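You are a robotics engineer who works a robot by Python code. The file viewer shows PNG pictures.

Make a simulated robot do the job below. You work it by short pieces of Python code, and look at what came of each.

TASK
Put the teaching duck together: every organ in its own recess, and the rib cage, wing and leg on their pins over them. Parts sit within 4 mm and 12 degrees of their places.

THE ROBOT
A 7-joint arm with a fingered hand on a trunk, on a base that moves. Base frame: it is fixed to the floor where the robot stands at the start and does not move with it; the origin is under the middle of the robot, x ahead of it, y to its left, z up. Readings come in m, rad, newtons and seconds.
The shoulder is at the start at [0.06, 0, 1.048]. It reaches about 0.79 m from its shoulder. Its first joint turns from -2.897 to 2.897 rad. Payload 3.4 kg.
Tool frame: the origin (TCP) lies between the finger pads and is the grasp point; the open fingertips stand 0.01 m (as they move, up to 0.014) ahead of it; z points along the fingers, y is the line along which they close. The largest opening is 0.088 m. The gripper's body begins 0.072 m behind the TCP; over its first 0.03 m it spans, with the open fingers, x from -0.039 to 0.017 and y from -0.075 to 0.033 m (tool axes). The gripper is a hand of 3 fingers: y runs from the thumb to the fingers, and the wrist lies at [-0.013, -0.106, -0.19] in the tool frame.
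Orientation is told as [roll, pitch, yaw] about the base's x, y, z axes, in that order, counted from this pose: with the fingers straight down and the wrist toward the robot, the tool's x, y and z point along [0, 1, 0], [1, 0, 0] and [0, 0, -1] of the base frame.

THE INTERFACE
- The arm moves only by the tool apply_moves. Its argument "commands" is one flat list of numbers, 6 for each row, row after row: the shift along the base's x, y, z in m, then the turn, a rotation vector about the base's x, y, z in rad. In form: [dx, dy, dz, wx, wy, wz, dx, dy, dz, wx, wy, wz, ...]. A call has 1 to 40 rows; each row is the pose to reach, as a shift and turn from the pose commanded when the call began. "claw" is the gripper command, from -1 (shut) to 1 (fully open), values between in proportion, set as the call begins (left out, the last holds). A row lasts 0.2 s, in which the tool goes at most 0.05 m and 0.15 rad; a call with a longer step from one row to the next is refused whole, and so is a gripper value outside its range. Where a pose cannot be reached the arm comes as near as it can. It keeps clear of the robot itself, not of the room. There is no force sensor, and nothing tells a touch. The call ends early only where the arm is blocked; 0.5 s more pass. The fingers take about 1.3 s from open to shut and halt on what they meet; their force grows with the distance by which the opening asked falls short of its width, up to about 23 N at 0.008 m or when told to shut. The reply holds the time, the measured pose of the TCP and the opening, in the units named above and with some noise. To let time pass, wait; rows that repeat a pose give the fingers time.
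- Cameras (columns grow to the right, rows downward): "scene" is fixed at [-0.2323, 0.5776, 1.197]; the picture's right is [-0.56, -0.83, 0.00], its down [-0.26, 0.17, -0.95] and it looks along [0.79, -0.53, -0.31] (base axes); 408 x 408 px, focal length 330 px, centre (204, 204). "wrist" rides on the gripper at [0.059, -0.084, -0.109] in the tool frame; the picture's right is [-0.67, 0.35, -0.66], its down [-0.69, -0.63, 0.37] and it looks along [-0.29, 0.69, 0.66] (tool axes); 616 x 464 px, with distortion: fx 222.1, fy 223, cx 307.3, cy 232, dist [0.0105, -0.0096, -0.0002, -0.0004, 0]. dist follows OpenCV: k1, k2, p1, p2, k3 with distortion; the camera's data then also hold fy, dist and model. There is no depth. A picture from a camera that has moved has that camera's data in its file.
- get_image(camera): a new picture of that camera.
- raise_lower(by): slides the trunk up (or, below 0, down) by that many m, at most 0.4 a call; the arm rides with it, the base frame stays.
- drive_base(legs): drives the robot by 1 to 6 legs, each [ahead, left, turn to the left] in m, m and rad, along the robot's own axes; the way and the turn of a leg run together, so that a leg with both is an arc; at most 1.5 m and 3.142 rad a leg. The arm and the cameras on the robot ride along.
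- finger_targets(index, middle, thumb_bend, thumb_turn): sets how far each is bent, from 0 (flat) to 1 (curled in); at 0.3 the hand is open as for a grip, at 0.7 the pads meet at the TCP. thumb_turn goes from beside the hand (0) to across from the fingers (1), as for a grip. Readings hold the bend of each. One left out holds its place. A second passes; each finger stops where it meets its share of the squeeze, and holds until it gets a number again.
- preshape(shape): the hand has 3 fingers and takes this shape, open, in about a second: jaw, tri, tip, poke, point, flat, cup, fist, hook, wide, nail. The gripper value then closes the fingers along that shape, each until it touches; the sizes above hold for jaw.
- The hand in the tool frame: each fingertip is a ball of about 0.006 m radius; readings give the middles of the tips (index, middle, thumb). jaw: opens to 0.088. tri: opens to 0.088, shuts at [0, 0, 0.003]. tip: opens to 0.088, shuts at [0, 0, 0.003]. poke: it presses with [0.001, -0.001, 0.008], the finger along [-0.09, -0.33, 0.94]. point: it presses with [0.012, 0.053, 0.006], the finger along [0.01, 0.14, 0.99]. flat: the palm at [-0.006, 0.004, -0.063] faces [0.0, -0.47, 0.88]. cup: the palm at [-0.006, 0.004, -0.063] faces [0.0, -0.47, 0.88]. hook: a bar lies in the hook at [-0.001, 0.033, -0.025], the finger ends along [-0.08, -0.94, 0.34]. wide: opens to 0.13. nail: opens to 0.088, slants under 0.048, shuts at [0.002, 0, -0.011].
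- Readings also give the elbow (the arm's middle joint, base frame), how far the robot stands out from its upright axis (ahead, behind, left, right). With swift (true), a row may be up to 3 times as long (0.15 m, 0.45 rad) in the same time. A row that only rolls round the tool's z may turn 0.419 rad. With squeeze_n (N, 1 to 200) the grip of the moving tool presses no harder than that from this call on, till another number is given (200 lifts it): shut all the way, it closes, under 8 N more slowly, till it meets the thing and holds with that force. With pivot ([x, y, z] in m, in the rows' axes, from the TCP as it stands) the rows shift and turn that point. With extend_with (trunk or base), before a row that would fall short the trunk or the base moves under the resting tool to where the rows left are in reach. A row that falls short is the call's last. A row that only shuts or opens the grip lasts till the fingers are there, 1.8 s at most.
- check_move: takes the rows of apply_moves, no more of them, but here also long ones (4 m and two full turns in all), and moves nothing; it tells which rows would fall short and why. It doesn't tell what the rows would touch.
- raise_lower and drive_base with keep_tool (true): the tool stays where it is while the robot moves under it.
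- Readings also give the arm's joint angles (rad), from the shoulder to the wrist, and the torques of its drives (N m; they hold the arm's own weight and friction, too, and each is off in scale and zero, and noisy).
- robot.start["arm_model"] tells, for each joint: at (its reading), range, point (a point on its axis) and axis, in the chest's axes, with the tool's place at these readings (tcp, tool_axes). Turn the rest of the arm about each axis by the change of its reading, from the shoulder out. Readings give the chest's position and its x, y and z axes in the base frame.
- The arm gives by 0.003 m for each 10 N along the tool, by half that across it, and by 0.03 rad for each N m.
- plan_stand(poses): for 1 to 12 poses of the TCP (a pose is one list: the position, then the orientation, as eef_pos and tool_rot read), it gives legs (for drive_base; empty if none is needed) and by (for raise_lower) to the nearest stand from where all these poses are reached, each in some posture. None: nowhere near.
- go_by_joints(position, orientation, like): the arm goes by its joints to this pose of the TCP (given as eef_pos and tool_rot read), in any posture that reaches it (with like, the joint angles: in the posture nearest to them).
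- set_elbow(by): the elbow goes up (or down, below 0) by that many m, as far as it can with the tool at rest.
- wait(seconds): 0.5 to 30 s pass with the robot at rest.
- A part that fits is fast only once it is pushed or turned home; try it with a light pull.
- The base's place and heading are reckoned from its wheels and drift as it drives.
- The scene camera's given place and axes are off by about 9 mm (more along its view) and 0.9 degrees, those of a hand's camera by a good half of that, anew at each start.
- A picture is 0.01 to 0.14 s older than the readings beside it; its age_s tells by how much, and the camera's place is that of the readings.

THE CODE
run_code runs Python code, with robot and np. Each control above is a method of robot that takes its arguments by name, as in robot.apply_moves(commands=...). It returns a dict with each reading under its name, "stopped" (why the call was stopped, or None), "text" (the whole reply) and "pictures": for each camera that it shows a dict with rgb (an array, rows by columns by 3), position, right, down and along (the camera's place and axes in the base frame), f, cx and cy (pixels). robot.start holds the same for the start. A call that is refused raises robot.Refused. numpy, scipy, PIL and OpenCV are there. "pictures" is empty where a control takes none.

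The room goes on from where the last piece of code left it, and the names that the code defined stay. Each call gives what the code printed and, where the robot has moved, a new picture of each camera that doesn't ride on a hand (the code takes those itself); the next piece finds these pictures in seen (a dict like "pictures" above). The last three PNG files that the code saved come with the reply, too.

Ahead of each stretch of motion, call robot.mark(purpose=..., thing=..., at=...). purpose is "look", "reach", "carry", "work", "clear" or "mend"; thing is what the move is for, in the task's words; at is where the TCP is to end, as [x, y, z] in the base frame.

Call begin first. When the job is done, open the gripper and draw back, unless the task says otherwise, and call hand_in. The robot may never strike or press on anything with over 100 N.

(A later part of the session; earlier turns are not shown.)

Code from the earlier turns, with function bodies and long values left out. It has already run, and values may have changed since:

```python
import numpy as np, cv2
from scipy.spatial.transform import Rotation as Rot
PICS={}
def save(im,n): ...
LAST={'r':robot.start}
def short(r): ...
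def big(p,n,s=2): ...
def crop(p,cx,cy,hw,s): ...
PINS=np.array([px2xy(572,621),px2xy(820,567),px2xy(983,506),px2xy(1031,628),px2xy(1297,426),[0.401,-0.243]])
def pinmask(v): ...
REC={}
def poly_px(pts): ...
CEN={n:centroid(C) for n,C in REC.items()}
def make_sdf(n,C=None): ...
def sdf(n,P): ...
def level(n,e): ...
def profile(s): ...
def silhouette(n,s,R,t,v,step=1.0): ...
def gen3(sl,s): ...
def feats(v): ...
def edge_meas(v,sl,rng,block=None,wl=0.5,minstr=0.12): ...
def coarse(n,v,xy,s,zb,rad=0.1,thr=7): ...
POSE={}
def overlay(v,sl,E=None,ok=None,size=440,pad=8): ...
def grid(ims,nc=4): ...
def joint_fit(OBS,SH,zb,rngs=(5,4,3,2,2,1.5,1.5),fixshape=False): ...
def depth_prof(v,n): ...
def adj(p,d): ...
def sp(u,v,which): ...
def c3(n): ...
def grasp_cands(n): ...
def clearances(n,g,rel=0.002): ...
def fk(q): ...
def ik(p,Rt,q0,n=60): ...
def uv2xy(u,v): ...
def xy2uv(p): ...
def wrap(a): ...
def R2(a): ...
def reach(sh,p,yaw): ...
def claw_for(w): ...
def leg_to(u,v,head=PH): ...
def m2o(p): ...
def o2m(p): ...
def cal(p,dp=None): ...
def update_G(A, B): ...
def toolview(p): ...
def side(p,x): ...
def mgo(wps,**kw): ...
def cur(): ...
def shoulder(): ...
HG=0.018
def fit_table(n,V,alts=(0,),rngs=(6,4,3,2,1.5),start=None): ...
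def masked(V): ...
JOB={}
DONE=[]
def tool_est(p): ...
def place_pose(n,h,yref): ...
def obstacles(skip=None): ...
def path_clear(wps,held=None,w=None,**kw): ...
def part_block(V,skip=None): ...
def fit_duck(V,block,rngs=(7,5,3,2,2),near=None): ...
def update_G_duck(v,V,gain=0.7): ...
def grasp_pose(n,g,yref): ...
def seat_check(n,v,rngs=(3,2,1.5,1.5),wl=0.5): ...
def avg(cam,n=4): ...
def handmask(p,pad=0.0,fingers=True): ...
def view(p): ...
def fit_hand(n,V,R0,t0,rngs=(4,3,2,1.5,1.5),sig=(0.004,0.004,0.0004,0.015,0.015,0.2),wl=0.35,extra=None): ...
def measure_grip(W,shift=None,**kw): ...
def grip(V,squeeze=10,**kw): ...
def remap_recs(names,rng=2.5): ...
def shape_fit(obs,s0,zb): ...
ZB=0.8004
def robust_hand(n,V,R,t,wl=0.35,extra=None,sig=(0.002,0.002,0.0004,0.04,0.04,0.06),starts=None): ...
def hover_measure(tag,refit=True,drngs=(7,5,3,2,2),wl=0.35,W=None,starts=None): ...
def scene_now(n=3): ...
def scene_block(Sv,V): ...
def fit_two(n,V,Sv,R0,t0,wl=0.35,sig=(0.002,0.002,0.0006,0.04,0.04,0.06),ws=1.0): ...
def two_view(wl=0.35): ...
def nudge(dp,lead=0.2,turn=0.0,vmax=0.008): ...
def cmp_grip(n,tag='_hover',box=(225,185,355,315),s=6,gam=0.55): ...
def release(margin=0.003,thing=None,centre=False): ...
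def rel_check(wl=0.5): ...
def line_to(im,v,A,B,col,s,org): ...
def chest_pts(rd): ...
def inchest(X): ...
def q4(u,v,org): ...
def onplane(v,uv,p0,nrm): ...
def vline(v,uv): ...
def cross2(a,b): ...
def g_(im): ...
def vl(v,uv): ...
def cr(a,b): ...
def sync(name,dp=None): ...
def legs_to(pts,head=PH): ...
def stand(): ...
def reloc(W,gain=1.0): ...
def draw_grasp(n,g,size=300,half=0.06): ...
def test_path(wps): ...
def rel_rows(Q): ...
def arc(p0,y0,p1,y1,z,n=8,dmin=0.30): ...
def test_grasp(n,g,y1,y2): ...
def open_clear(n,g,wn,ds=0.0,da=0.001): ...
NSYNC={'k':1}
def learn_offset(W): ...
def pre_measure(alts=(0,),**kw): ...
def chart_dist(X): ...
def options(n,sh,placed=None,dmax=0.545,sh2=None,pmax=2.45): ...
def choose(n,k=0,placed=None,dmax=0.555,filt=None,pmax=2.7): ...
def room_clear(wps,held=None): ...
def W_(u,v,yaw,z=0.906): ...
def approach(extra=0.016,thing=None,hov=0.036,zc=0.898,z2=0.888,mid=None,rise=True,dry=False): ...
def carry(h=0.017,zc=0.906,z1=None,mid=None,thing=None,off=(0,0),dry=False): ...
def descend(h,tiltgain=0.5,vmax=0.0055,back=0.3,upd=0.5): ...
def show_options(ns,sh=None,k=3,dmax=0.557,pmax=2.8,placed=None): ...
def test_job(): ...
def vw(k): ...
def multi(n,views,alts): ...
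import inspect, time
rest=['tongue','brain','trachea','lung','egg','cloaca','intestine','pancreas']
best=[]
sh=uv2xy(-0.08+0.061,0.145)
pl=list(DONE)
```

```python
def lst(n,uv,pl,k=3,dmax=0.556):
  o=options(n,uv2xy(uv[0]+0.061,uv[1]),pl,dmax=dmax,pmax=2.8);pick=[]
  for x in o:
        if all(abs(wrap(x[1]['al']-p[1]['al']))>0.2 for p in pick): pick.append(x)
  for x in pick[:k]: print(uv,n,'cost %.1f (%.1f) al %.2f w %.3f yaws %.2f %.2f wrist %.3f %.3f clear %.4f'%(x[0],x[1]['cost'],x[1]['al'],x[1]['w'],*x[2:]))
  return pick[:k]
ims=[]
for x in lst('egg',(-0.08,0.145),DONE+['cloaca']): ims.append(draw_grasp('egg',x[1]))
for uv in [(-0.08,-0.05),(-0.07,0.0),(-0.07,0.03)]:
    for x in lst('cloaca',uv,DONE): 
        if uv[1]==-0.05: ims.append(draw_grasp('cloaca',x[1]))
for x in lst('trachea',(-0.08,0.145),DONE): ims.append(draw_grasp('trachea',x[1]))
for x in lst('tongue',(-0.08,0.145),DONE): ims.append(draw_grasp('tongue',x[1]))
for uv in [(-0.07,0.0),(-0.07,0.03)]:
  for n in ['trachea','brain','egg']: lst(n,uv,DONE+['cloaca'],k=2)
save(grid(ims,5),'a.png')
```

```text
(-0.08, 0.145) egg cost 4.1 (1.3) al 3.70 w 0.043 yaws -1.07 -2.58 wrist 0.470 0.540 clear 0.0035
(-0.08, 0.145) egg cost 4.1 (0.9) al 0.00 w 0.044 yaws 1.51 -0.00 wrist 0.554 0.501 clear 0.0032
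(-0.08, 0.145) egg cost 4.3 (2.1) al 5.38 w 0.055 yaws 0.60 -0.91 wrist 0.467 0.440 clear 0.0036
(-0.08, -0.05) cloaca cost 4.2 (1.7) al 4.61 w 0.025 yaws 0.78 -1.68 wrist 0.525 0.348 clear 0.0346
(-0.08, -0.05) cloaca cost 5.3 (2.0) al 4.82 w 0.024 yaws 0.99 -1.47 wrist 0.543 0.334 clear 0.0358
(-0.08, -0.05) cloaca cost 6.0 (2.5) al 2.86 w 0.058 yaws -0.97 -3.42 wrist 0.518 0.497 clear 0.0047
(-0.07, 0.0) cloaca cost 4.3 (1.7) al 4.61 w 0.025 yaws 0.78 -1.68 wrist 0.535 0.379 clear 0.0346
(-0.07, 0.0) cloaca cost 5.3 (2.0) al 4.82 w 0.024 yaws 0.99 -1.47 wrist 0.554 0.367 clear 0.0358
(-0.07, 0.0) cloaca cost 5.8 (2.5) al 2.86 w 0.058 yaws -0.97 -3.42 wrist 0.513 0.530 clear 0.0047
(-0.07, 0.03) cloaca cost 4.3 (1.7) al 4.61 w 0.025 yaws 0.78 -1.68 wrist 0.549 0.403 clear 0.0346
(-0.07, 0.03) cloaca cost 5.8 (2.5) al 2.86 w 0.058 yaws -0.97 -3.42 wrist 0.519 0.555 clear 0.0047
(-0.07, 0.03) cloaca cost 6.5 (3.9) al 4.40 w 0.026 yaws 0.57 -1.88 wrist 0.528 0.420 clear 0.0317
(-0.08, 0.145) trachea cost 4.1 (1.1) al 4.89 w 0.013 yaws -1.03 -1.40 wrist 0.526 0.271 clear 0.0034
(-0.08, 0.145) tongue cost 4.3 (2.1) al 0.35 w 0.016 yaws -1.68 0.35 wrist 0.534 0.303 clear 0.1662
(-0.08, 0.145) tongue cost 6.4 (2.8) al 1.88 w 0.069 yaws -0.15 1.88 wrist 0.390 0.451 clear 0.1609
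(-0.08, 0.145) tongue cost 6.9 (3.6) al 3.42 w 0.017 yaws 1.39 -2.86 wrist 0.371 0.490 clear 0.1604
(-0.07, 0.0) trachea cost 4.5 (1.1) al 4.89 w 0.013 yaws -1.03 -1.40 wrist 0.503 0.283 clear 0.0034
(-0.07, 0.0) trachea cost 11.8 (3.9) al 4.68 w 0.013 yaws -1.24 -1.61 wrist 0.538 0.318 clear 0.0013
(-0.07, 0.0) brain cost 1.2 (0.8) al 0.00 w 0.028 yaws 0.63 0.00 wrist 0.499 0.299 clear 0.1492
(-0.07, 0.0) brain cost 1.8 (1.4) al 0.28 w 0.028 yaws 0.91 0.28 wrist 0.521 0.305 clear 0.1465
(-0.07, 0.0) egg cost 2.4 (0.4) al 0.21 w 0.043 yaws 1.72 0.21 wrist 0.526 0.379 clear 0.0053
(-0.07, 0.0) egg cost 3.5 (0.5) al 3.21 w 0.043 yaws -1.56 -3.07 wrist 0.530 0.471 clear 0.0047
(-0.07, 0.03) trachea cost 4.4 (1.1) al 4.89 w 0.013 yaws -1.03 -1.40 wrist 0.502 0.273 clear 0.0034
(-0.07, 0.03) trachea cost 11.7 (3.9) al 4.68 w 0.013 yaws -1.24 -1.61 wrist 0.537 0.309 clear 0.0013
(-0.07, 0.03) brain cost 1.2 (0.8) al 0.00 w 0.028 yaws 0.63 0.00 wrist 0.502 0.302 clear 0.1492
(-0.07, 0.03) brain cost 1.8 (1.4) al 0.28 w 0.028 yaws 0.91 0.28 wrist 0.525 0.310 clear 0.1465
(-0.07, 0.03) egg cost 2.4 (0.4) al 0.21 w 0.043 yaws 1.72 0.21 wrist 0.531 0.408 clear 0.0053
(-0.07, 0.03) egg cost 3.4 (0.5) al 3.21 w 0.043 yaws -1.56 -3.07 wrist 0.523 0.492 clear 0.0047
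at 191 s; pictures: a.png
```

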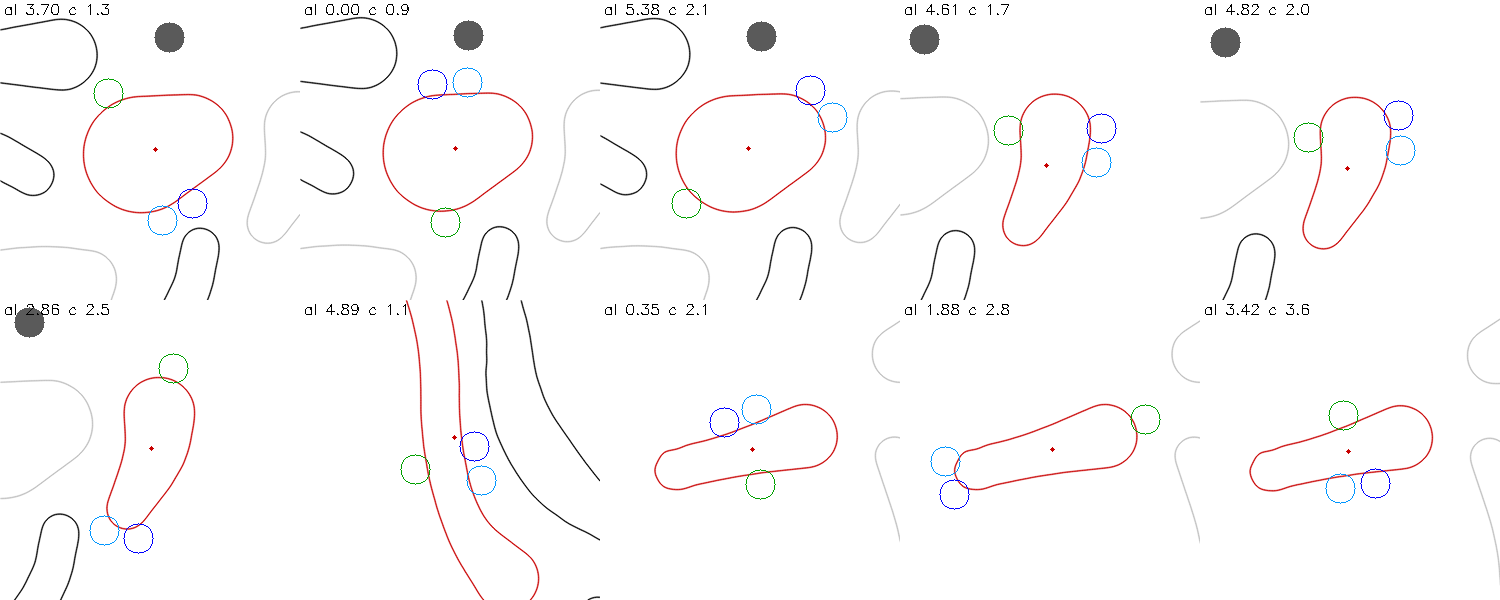

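```python
print([(k,round(p['rd']['chest position'][2],3)) for k,p in PICS.items() if 'rd' in p and ('pre' in k or 'seat' in k or 'drive' in k)])
print(LAST['r']['text'])
p0,e0=cur();d=uv2xy(-0.07,0.0)-uv2xy(*stand()[0])
print(room_clear([(p0+[0,0,0.08],e0),(p0+np.r_[d,0.08],e0)]),path_clear([(p0+[0,0,0.08],e0),(p0+np.r_[d,0.08],e0)],blend=0.002),legs_to([(-0.07,0.0)]))
print([(n,np.round(xy2uv(CEN[n]),3), round(min(xy2uv(c)[0] for c in REC[n]),3)) for n in DONE])
```

```text
[('spleen_pre', 1.047), ('afterdrive1', 1.047), ('cecum_pre', 1.047), ('cecum_seat', 1.042), ('spleen_pre2', 1.044), ('spleen_seat', 1.04), ('esoph_pre', 1.043), ('esoph_seat', 1.041), ('liver_pre', 1.042), ('liver_seat', 1.043), ('drive2', 1.11), ('oviduct_pre', 1.108), ('oviduct_seat', 1.109), ('stomach_pre', 1.11), ('stomach_seat', 1.109), ('gizzard_pre', 1.108), ('gizzard_seat', 1.111), ('drive3', 1.11), ('gall_pre', 1.11), ('gall_seat', 1.11), ('ovary_pre', 1.109), ('ovary_seat', 1.111), ('heart_pre', 1.11), ('heart_seat', 1.109), ('kidney_pre', 1.109), ('kidney_seat', 1.109)]
time: 191.5
eef_pos: [0.6025, -0.2544, 0.8443]
tool_rot: [-0.009, -0.016, 3.105]
width: 0.025
shape: jaw
bend: [0.58, 0.61, 0.59, 1.0]
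fingertips: [[0.0052, 0.0189, 0.0027], [-0.0092, 0.0171, 0.0025], [0.0007, -0.0191, 0.0031]]
joint angles: [0.04, 1.368, -0.775, 0.876, 0.55, 1.745, 2.672]
joint torques: [1.28, -10.75, -2.92, -1.87, -0.56, 0.88, 0.05]
elbow: [0.4463, -0.1212, 1.1423]
joints allow a turn about the tool's z of: [0.524, -6.283]
trunk travel left (down, up): [-0.583, 0.007]
robot x, y, heading: [0.1269, -0.1251, 0.131]
stands out: [0.625, 0.275, 0.275, 0.285]
chest position: [0.1281, -0.1267, 1.1093]
chest axes: [[0.9914, 0.1305, -0.0005], [-0.1305, 0.9914, -0.0003], [0.0005, 0.0003, 1.0]]
{'chart': 91, 'by': 5, 'wall': 159} {'oviduct': 3.6, 'kidney': 0.2} [[0.12679289222906964, 0.09908394147649877, 0.0]]
[('cecum', array([ 0.136, -0.331]), np.float64(0.103)), ('spleen', array([ 0.208, -0.17 ]), np.float64(0.197)), ('esoph', array([ 0.287, -0.028]), np.float64(0.226)), ('liver', array([ 0.137, -0.112]), np.float64(0.101)), ('oviduct', array([ 0.218, -0.264]), np.float64(0.202)), ('stomach', array([ 0.207, -0.109]), np.float64(0.19)), ('gizzard', array([ 0.165, -0.204]), np.float64(0.132)), ('gall', array([ 0.158, -0.148]), np.float64(0.141)), ('ovary', array([ 0.252, -0.2  ]), np.float64(0.23)), ('heart', array([ 0.169, -0.039]), np.float64(0.136)), ('kidney', array([ 0.26 , -0.285]), np.float64(0.242))]
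at 191 s; pictures: none, as the robot has not moved
```

```python
p0,e0=cur()
robot.mark(purpose='clear',thing='kidney',at=m2o(p0+[0,0,0.075]).tolist())
mgo([(p0+[0,0,0.075],e0)],vmax=0.03,vend=0.01)
robot.mark(purpose='reach',thing='trachea',at=m2o(np.r_[POSE['trachea'][:2],ZB+HG]).tolist())
r=robot.drive_base(legs=legs_to([(-0.07,0.0)]));LAST['r']=r;print(short(r),r['stopped'])
W=sync('drive4');NSYNC['k']=1;v=reloc(W);print(stand())
```

```text
4 rows t=192.8 pos=[0.6018, -0.2551, 0.9182] rot=[-0.009, -0.015, 3.105] w=0.0253 stopped=None q=[0.005, 1.21, -0.819, 0.944, 0.492, 1.841, 2.634] err [-0.5577  0.3324 -0.702 ]
t=194.5 pos=[0.7164, -0.1416, 0.9188] rot=[-0.007, -0.016, 3.103] w=0.0253 stopped=None q=[0.007, 1.211, -0.819, 0.941, 0.492, 1.843, 2.635] None
duck fit: d mm [-0.9   0.76  0.1 ] mrad [-0.4  0.3  3.9] bias 0.04 med 0.12 mm 322 sd [0.16 0.39 0.14 0.94 0.94 0.96]
G [0.0069 0.0022 0.0005] -0.0139
(array([-0.0702, -0.0003]), np.float64(0.1459), 1.1101)
at 194 s; pictures: scene, c.png
```

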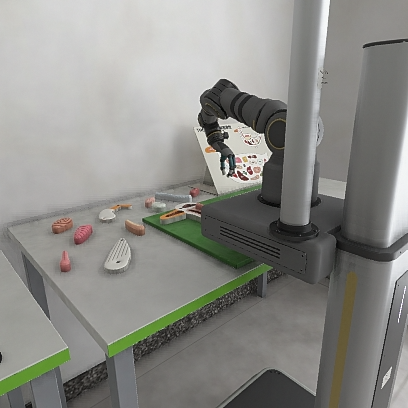

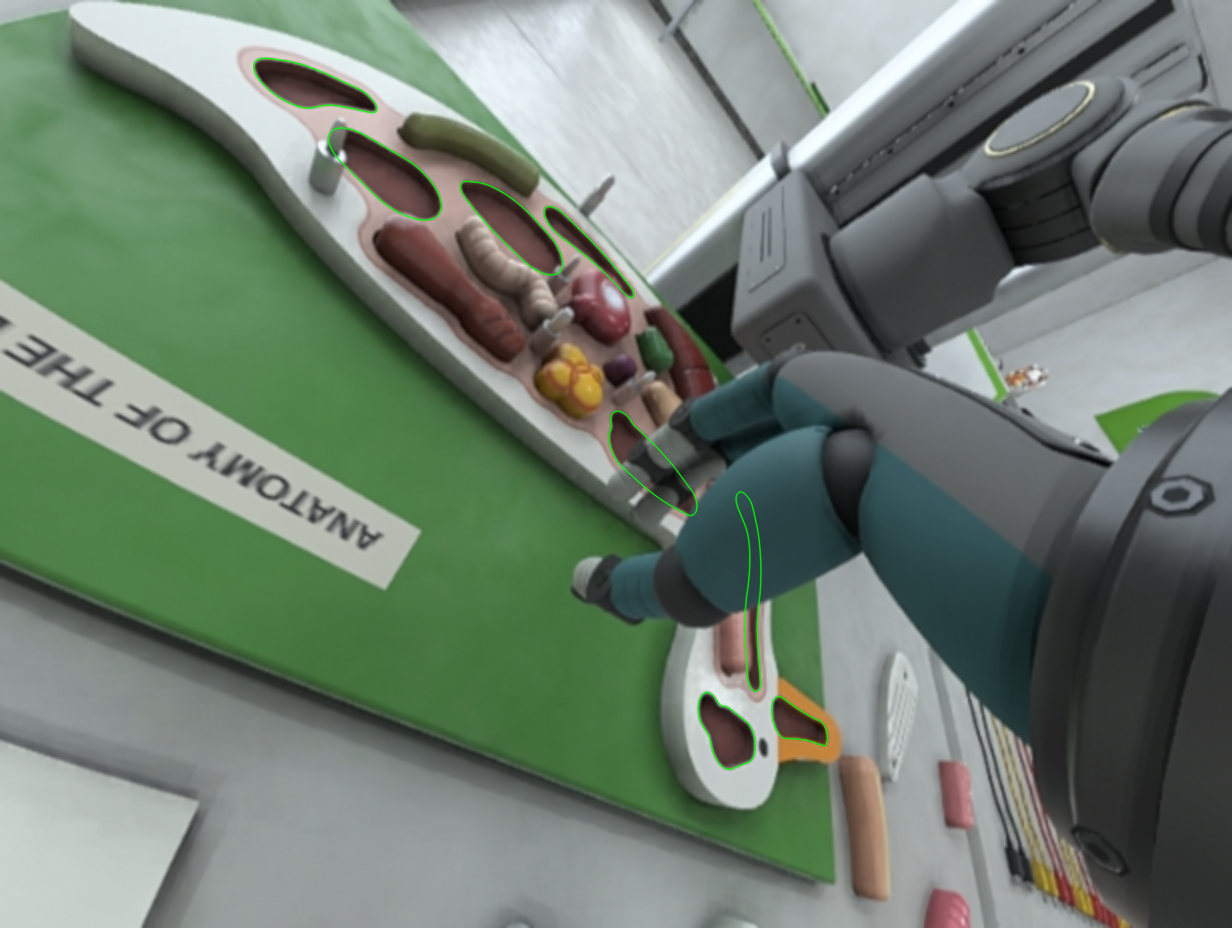

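```python
n='trachea'
for o in options(n,shoulder(),DONE,0.555,pmax=2.8)[:10]:
    g=o[1];print('cost %.1f al %.2f s %.3f |c| %.3f w %.3f gc %.1f yaws %.2f %.2f wrist %.3f %.3f clear %.4f'%(o[0],g['al'],g['s'],np.linalg.norm(g['c']),g['w'],g['cost'],*o[2:]))
choose(n);test_job()
save(draw_grasp(n,JOB['g'],700,0.09),'a.png')
approach(thing='trachea',rise=False,dry=True,zc=0.91,z2=0.895)
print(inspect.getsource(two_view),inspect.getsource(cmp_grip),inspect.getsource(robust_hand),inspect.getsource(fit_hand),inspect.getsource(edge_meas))
```

```text
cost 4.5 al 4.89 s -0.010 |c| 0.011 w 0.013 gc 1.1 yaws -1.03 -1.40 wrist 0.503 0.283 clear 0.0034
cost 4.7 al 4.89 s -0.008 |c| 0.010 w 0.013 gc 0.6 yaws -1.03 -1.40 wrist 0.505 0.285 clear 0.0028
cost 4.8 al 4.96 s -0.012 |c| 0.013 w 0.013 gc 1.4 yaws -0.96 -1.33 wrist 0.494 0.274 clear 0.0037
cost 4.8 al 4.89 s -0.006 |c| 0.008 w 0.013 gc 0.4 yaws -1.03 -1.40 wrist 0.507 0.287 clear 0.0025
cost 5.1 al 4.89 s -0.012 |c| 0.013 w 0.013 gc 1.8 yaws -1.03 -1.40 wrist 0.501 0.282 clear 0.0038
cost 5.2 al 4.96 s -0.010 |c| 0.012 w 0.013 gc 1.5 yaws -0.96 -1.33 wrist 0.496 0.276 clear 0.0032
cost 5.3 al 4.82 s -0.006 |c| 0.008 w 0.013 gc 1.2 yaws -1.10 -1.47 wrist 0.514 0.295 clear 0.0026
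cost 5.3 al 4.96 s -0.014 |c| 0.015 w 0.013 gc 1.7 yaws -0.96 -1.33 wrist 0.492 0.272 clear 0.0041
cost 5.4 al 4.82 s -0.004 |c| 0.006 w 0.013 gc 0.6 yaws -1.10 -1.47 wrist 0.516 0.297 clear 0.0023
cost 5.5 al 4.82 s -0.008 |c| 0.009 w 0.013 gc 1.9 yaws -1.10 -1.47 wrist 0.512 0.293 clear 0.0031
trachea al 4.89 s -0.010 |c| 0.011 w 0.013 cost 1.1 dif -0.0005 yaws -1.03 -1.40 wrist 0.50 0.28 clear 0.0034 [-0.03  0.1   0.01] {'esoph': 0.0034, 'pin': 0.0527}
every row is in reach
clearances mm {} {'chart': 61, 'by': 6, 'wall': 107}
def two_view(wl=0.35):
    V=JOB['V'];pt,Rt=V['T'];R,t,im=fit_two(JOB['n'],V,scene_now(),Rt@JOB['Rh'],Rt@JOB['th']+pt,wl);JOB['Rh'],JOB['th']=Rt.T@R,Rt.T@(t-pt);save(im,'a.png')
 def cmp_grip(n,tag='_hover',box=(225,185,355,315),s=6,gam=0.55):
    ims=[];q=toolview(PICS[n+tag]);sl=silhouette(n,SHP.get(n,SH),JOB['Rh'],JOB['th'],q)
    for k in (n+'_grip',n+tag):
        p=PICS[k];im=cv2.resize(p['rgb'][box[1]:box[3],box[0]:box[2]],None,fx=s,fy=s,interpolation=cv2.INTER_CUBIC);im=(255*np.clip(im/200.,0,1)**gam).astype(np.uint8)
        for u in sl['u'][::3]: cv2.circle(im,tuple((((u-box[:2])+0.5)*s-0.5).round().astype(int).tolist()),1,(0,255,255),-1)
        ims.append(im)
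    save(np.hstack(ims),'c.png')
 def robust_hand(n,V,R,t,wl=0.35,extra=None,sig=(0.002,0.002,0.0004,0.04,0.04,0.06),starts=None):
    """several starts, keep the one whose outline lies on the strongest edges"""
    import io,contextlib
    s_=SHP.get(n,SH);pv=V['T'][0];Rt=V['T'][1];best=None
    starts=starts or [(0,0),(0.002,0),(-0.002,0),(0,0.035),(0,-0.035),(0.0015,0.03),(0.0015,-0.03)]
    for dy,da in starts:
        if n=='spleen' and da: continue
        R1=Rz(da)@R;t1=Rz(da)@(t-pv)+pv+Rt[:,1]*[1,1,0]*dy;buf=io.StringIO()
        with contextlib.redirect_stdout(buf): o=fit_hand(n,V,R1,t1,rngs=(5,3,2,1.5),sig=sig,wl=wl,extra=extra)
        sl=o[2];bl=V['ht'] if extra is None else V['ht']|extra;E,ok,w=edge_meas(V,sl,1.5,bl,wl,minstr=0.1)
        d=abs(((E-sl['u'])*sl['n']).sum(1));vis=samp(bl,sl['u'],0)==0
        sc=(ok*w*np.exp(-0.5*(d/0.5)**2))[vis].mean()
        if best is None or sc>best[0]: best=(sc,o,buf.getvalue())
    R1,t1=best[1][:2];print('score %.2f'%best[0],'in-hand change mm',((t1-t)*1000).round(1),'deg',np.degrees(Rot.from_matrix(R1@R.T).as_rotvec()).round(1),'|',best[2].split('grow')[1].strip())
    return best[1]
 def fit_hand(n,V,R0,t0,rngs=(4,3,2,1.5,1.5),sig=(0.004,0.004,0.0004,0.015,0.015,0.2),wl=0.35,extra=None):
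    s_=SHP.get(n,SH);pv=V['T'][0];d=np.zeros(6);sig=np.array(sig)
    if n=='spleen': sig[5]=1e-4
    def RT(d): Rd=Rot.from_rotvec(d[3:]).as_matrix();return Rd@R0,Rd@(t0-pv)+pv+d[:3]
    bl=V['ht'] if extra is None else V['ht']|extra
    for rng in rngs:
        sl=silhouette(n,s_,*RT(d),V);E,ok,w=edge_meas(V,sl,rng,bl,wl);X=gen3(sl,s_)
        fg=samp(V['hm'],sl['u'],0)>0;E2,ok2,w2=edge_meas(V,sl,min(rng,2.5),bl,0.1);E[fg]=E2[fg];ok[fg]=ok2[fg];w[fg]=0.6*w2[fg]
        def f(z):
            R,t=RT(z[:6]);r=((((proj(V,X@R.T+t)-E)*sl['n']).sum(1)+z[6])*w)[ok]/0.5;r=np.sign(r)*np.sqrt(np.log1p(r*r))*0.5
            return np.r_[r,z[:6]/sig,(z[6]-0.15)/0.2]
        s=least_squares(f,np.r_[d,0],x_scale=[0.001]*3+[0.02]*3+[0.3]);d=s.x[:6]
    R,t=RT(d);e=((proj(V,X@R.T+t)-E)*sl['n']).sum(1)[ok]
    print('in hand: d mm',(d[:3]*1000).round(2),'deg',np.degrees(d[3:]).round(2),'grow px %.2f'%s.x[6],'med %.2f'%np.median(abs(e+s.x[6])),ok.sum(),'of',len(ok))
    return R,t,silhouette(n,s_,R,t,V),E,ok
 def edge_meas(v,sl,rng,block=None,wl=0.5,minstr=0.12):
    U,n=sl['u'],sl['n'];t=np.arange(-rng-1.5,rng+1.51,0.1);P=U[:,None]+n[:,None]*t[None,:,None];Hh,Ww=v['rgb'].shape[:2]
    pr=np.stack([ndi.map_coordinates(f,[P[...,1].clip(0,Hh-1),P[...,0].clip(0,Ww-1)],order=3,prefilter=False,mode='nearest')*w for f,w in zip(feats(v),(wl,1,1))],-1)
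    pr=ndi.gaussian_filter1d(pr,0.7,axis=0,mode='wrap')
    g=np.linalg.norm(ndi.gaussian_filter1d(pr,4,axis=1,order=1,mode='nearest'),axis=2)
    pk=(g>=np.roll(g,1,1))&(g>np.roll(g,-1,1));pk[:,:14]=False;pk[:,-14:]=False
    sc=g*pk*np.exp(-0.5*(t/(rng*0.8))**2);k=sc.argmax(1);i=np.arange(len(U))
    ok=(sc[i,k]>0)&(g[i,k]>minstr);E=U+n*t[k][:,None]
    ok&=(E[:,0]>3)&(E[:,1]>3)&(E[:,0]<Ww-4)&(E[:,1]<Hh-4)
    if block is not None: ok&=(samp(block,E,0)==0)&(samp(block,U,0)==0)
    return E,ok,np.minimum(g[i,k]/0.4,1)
at 194 s; pictures: scene, a.png
```

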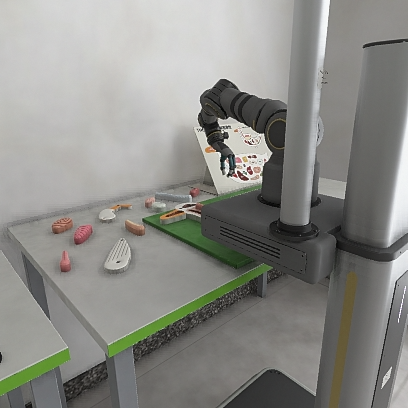

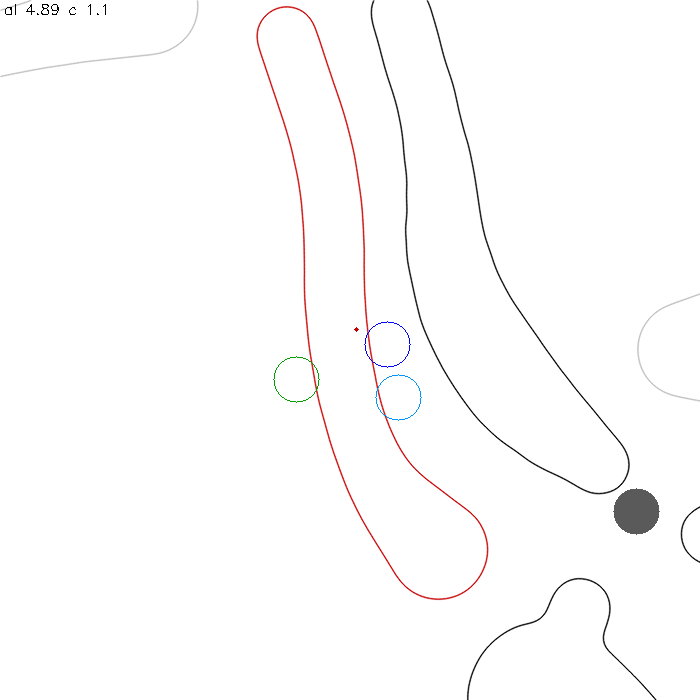

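```python
approach(thing='trachea',rise=False,zc=0.91,z2=0.895,extra=0.018)
V,im=pre_measure(alts=(0,np.pi));save(im,'b.png')
```

```text
clearances mm {} {'chart': 61, 'by': 6, 'wall': 107}
19 rows t=198.8 pos=[0.8624, -0.0015, 0.8546] rot=[-0.003, 0.001, -1.046] w=0.0301 stopped=None q=[-0.428, 1.148, -0.644, 1.22, -0.075, 0.705, 1.403] err [-0.4694  0.4491 -0.2604]
elbow [0.5209, 0.1098, 1.1925] chest z 1.1102
aim offset mm [-0.1  1.1  0.3]
trachea fit [(np.float64(0.54), [0.8666, 0.0103, 0.3685]), (np.float64(1.26), [0.8697, 0.0117, 3.5542])] moved mm [0.  1.  4.3]
at 199 s; pictures: scene, a.png, b.png
```

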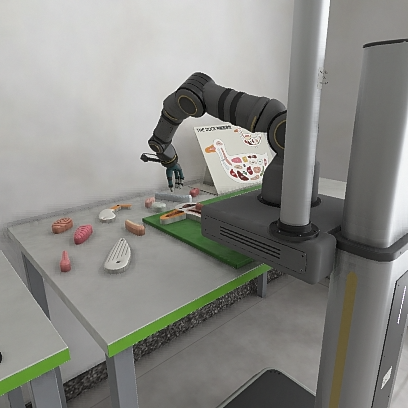

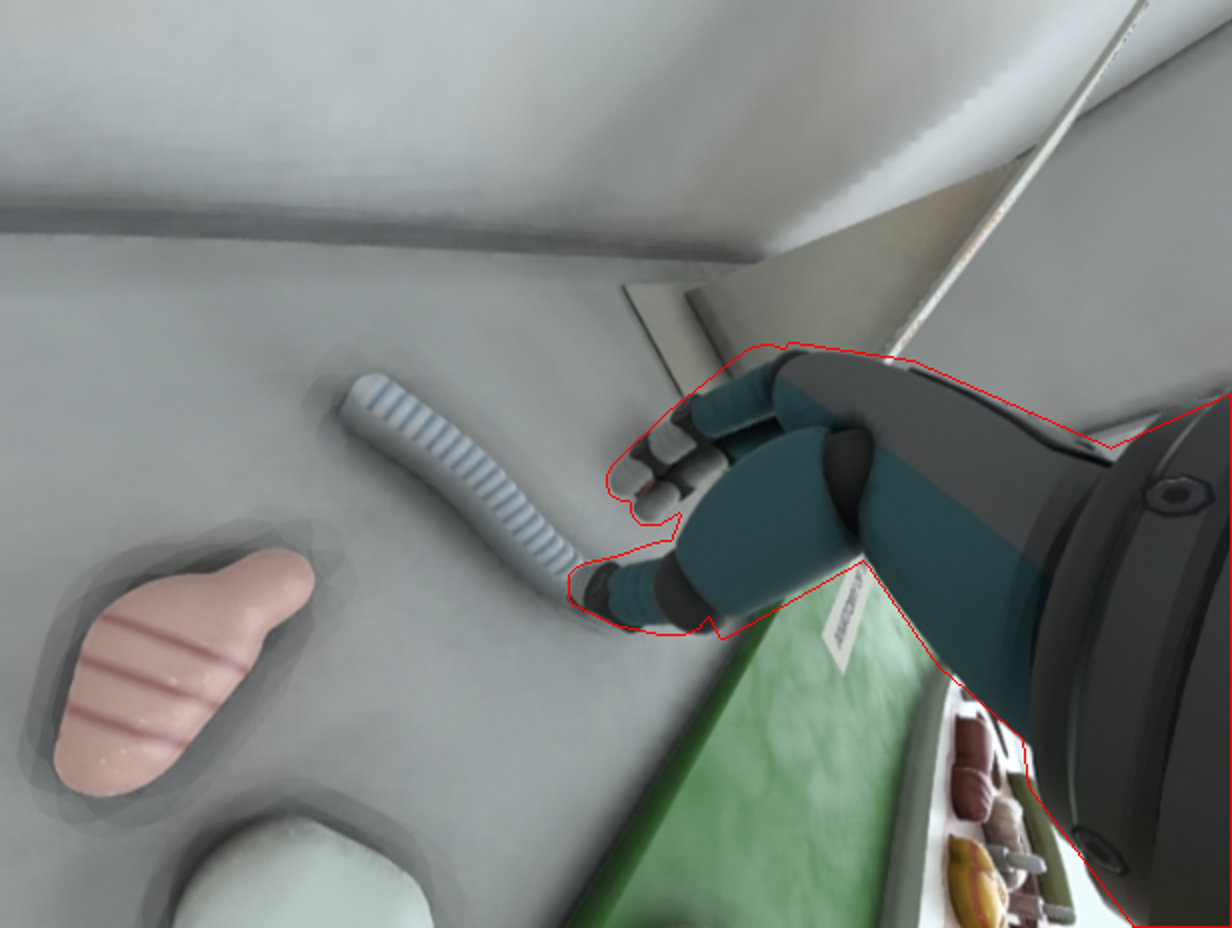

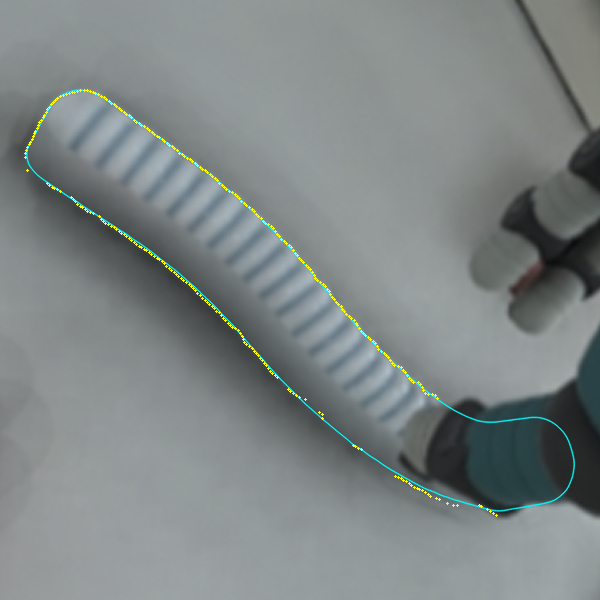

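```python
V,im=grip(V,squeeze=10,wl=0.7);save(im,'b.png')
carry(thing='trachea',dry=True,h=0.030,off=(0,0.0),zc=0.906)
```

```text
3 rows t=199.9 pos=[0.8608, -0.0025, 0.8185] rot=[-0.003, 0.001, -1.046] w=0.0301 stopped=None q=[-0.415, 1.239, -0.634, 1.18, -0.065, 0.667, 1.442] err [-2.1167 -1.2869 -0.3017]
t=201.7 pos=[0.8614, -0.0027, 0.8178] rot=[-0.003, 0.001, -1.046] w=0.0089 stopped=None q=[-0.412, 1.244, -0.634, 1.173, -0.065, 0.668, 1.442] [[0.0041, 0.01, 0.0027], [-0.0086, 0.009, 0.0046], [0.0003, -0.0119, 0.0024]] expected w 0.0127
in hand: d mm [-1.21 -0.96  0.33] deg [ 0.92  0.17 -3.05] grow px 0.56 med 0.12 353 of 524
part origin in tool mm [ 9.3  4.4 17.1]
clearances mm {'esoph': 11.6} {'chart': 114, 'by': 2, 'wall': 73}
at 202 s; pictures: scene, b.png
```

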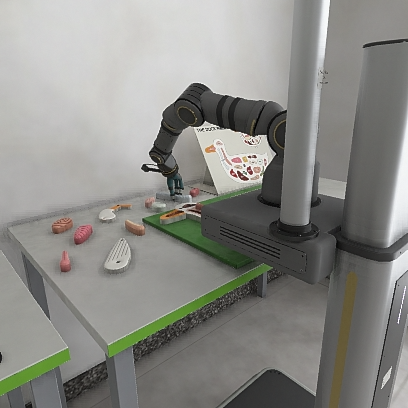

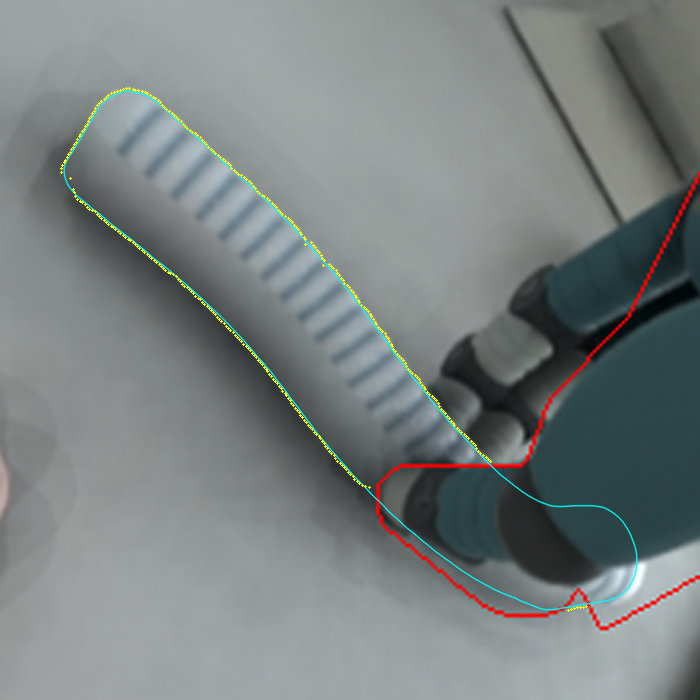

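```python
carry(thing='trachea',h=0.019,off=(0,0.002),zc=0.900,z1=0.885)
v=hover_measure('_hover',wl=0.6);cmp_grip('trachea',box=(170,140,370,340),s=4)
big(PICS['trachea_hover'],'a.png')
```

```text
clearances mm {'esoph': 7.5} {'chart': 114, 'by': 2, 'wall': 73}
13 rows t=205.5 pos=[0.5761, 0.0403, 0.8622] rot=[-0.005, -0.001, -1.359] w=0.008 stopped=None q=[-1.332, 0.71, -0.929, 2.349, -0.075, 0.592, 2.016] err [ 0.2218 -1.2461  0.7841]
[[0.0049, 0.0095, 0.003], [-0.0086, 0.009, 0.0046], [0.0, -0.0115, 0.0025]] elbow [0.3496, 0.1782, 1.2938]
score 0.54 in-hand change mm [-1.1  1.7  0.2] deg [2.8 1.1 1.5] | px 0.47 med 0.13 356 of 528
duck fit: d mm [ 0.07 -1.27 -0.14] mrad [ 1.2  0.5 -0.7] bias -0.01 med 0.06 mm 329 sd [0.1  0.12 0.21 0.6  1.16 0.75]
part - recess mm [-0.58  1.06] turn deg 1.53 tilt [ 1.2 -3.7] underside over rim mm 10.5..12.5 worst gap mm -1.92
at 205 s; pictures: scene, b.png, c.png, a.png
```

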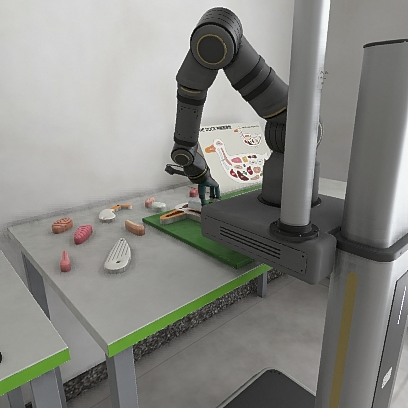

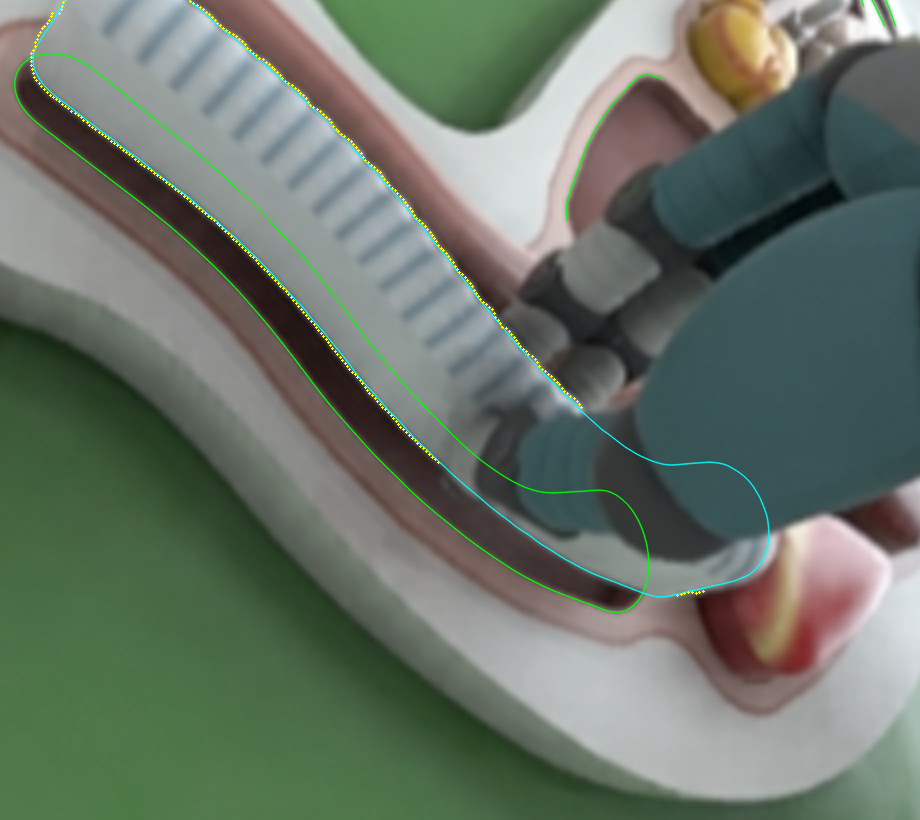

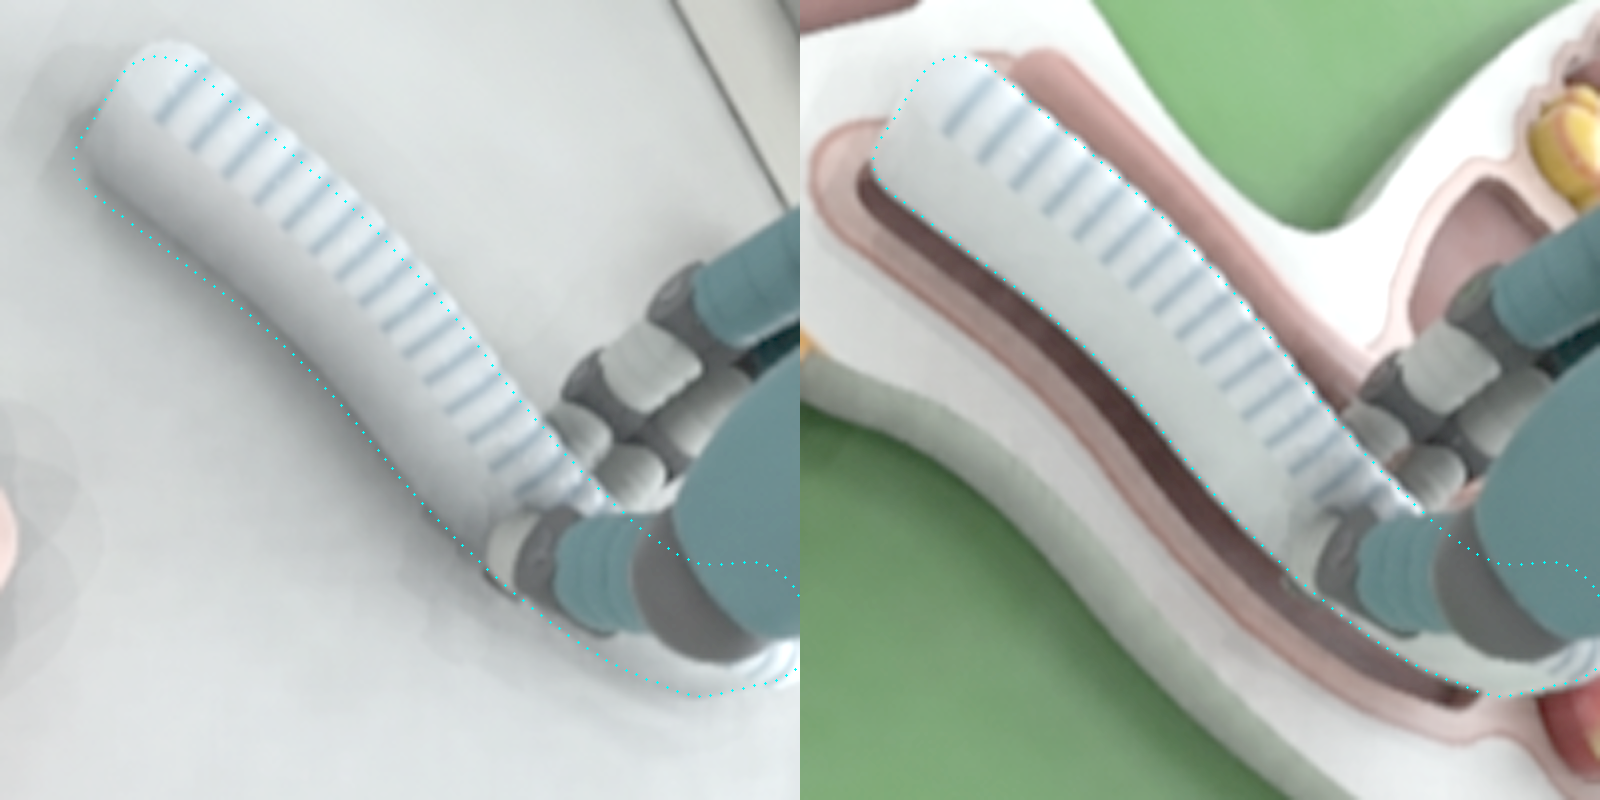

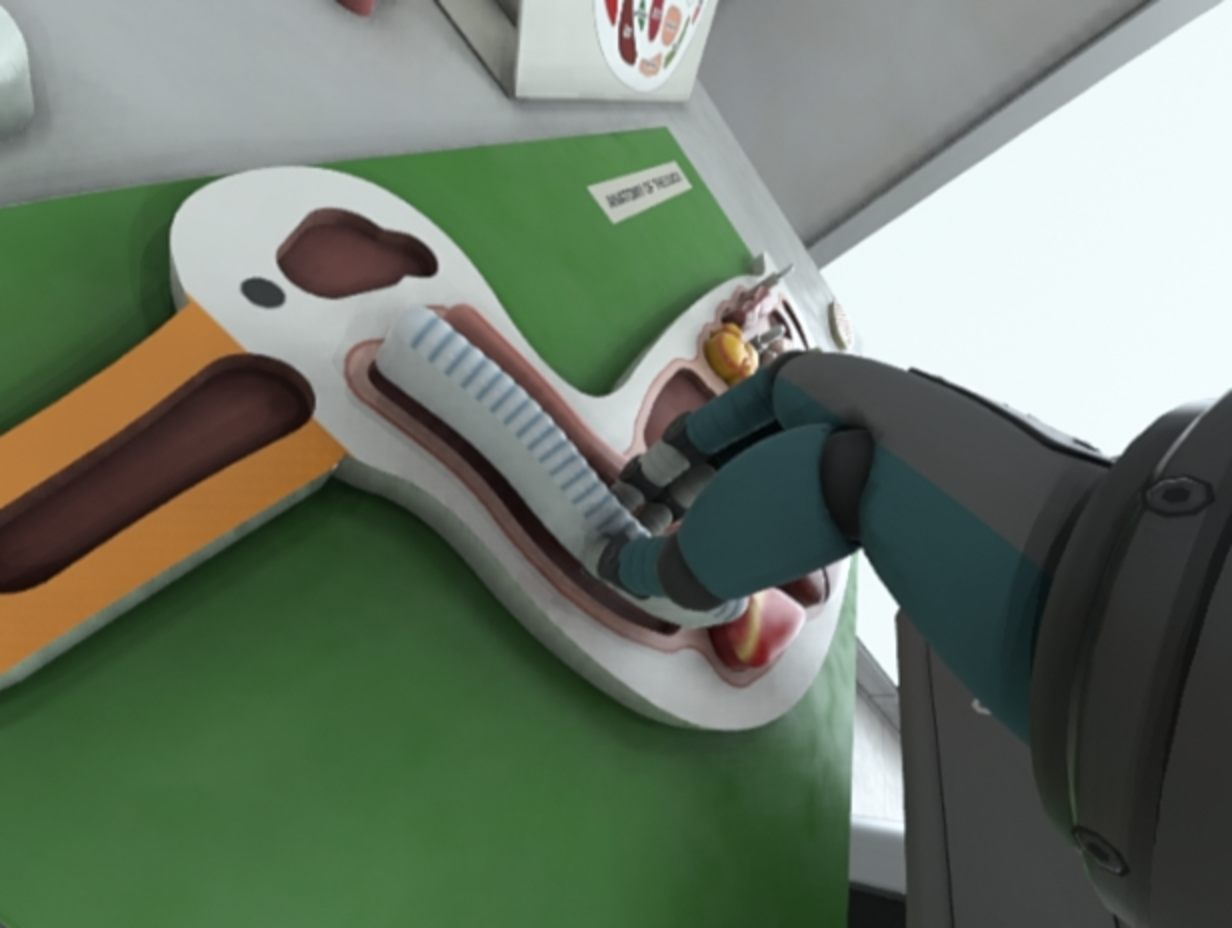

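```python
Rh0,th0=JOB['Rh'].copy(),JOB['th'].copy()
two_view(0.6)
print((JOB['th']-th0)*1000,np.degrees(Rot.from_matrix(JOB['Rh']@Rh0.T).as_rotvec()))
```

```text
two views: d mm [-0.6  0.   0. ] deg [ 0.8 -0.8  0.5] px [0.27 0.3  0.96] 353 56
[-0.2752 -0.4202 -0.1371] [ 0.6229  0.9323 -0.5484]
at 205 s; pictures: a.png
```

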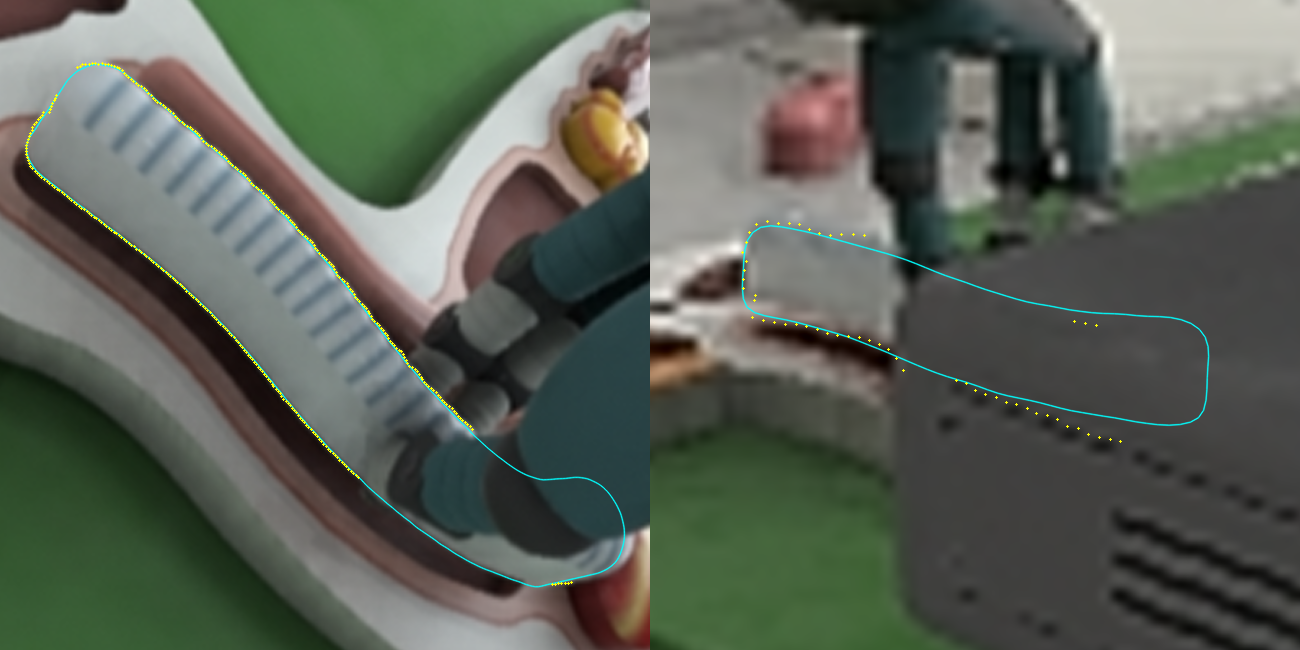

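```python
JOB['Rh'],JOB['th']=Rh0,th0
descend(0.0098,tiltgain=0.6)
v=hover_measure('_low',wl=0.6,drngs=(4,3,2,2),starts=[(0,0),(0.001,0),(-0.001,0),(0,0.015),(0,-0.015)])
save(crop(PICS['trachea_low'],275,235,110,5),'c.png')
```

```text
G [0.0069 0.0026 0.0005] -0.0136
shift mm [ 0.59 -0.76 -9.47] turn deg [-2.25 -0.69 -1.53] dev [ 0.6 -2.   0. ]
3 rows t=206.4 pos=[0.5759, 0.0399, 0.8513] rot=[0.006, -0.041, -1.387] w=0.008 stopped=None q=[-1.33, 0.782, -0.897, 2.323, -0.047, 0.595, 2.063] err [-0.5615 -0.8758 -0.6485]
[[0.0049, 0.0095, 0.003], [-0.0086, 0.009, 0.0046], [0.0, -0.0115, 0.0025]]
score 0.66 in-hand change mm [0.1 0.2 0.2] deg [ 0.5  0.4 -0.2] | px 0.40 med 0.12 354 of 528
duck fit: d mm [ 0.24 -0.77  0.34] mrad [ 1.5 -0.  -2.5] bias -0.01 med 0.07 mm 232 sd [0.11 0.17 0.22 0.69 1.29 0.98]
part - recess mm [ 0.61 -0.49] turn deg -0.14 tilt [ 0.4 -2.2] underside over rim mm 1.1..2.4 worst gap mm 0.37
at 206 s; pictures: scene, b.png, c.png
```

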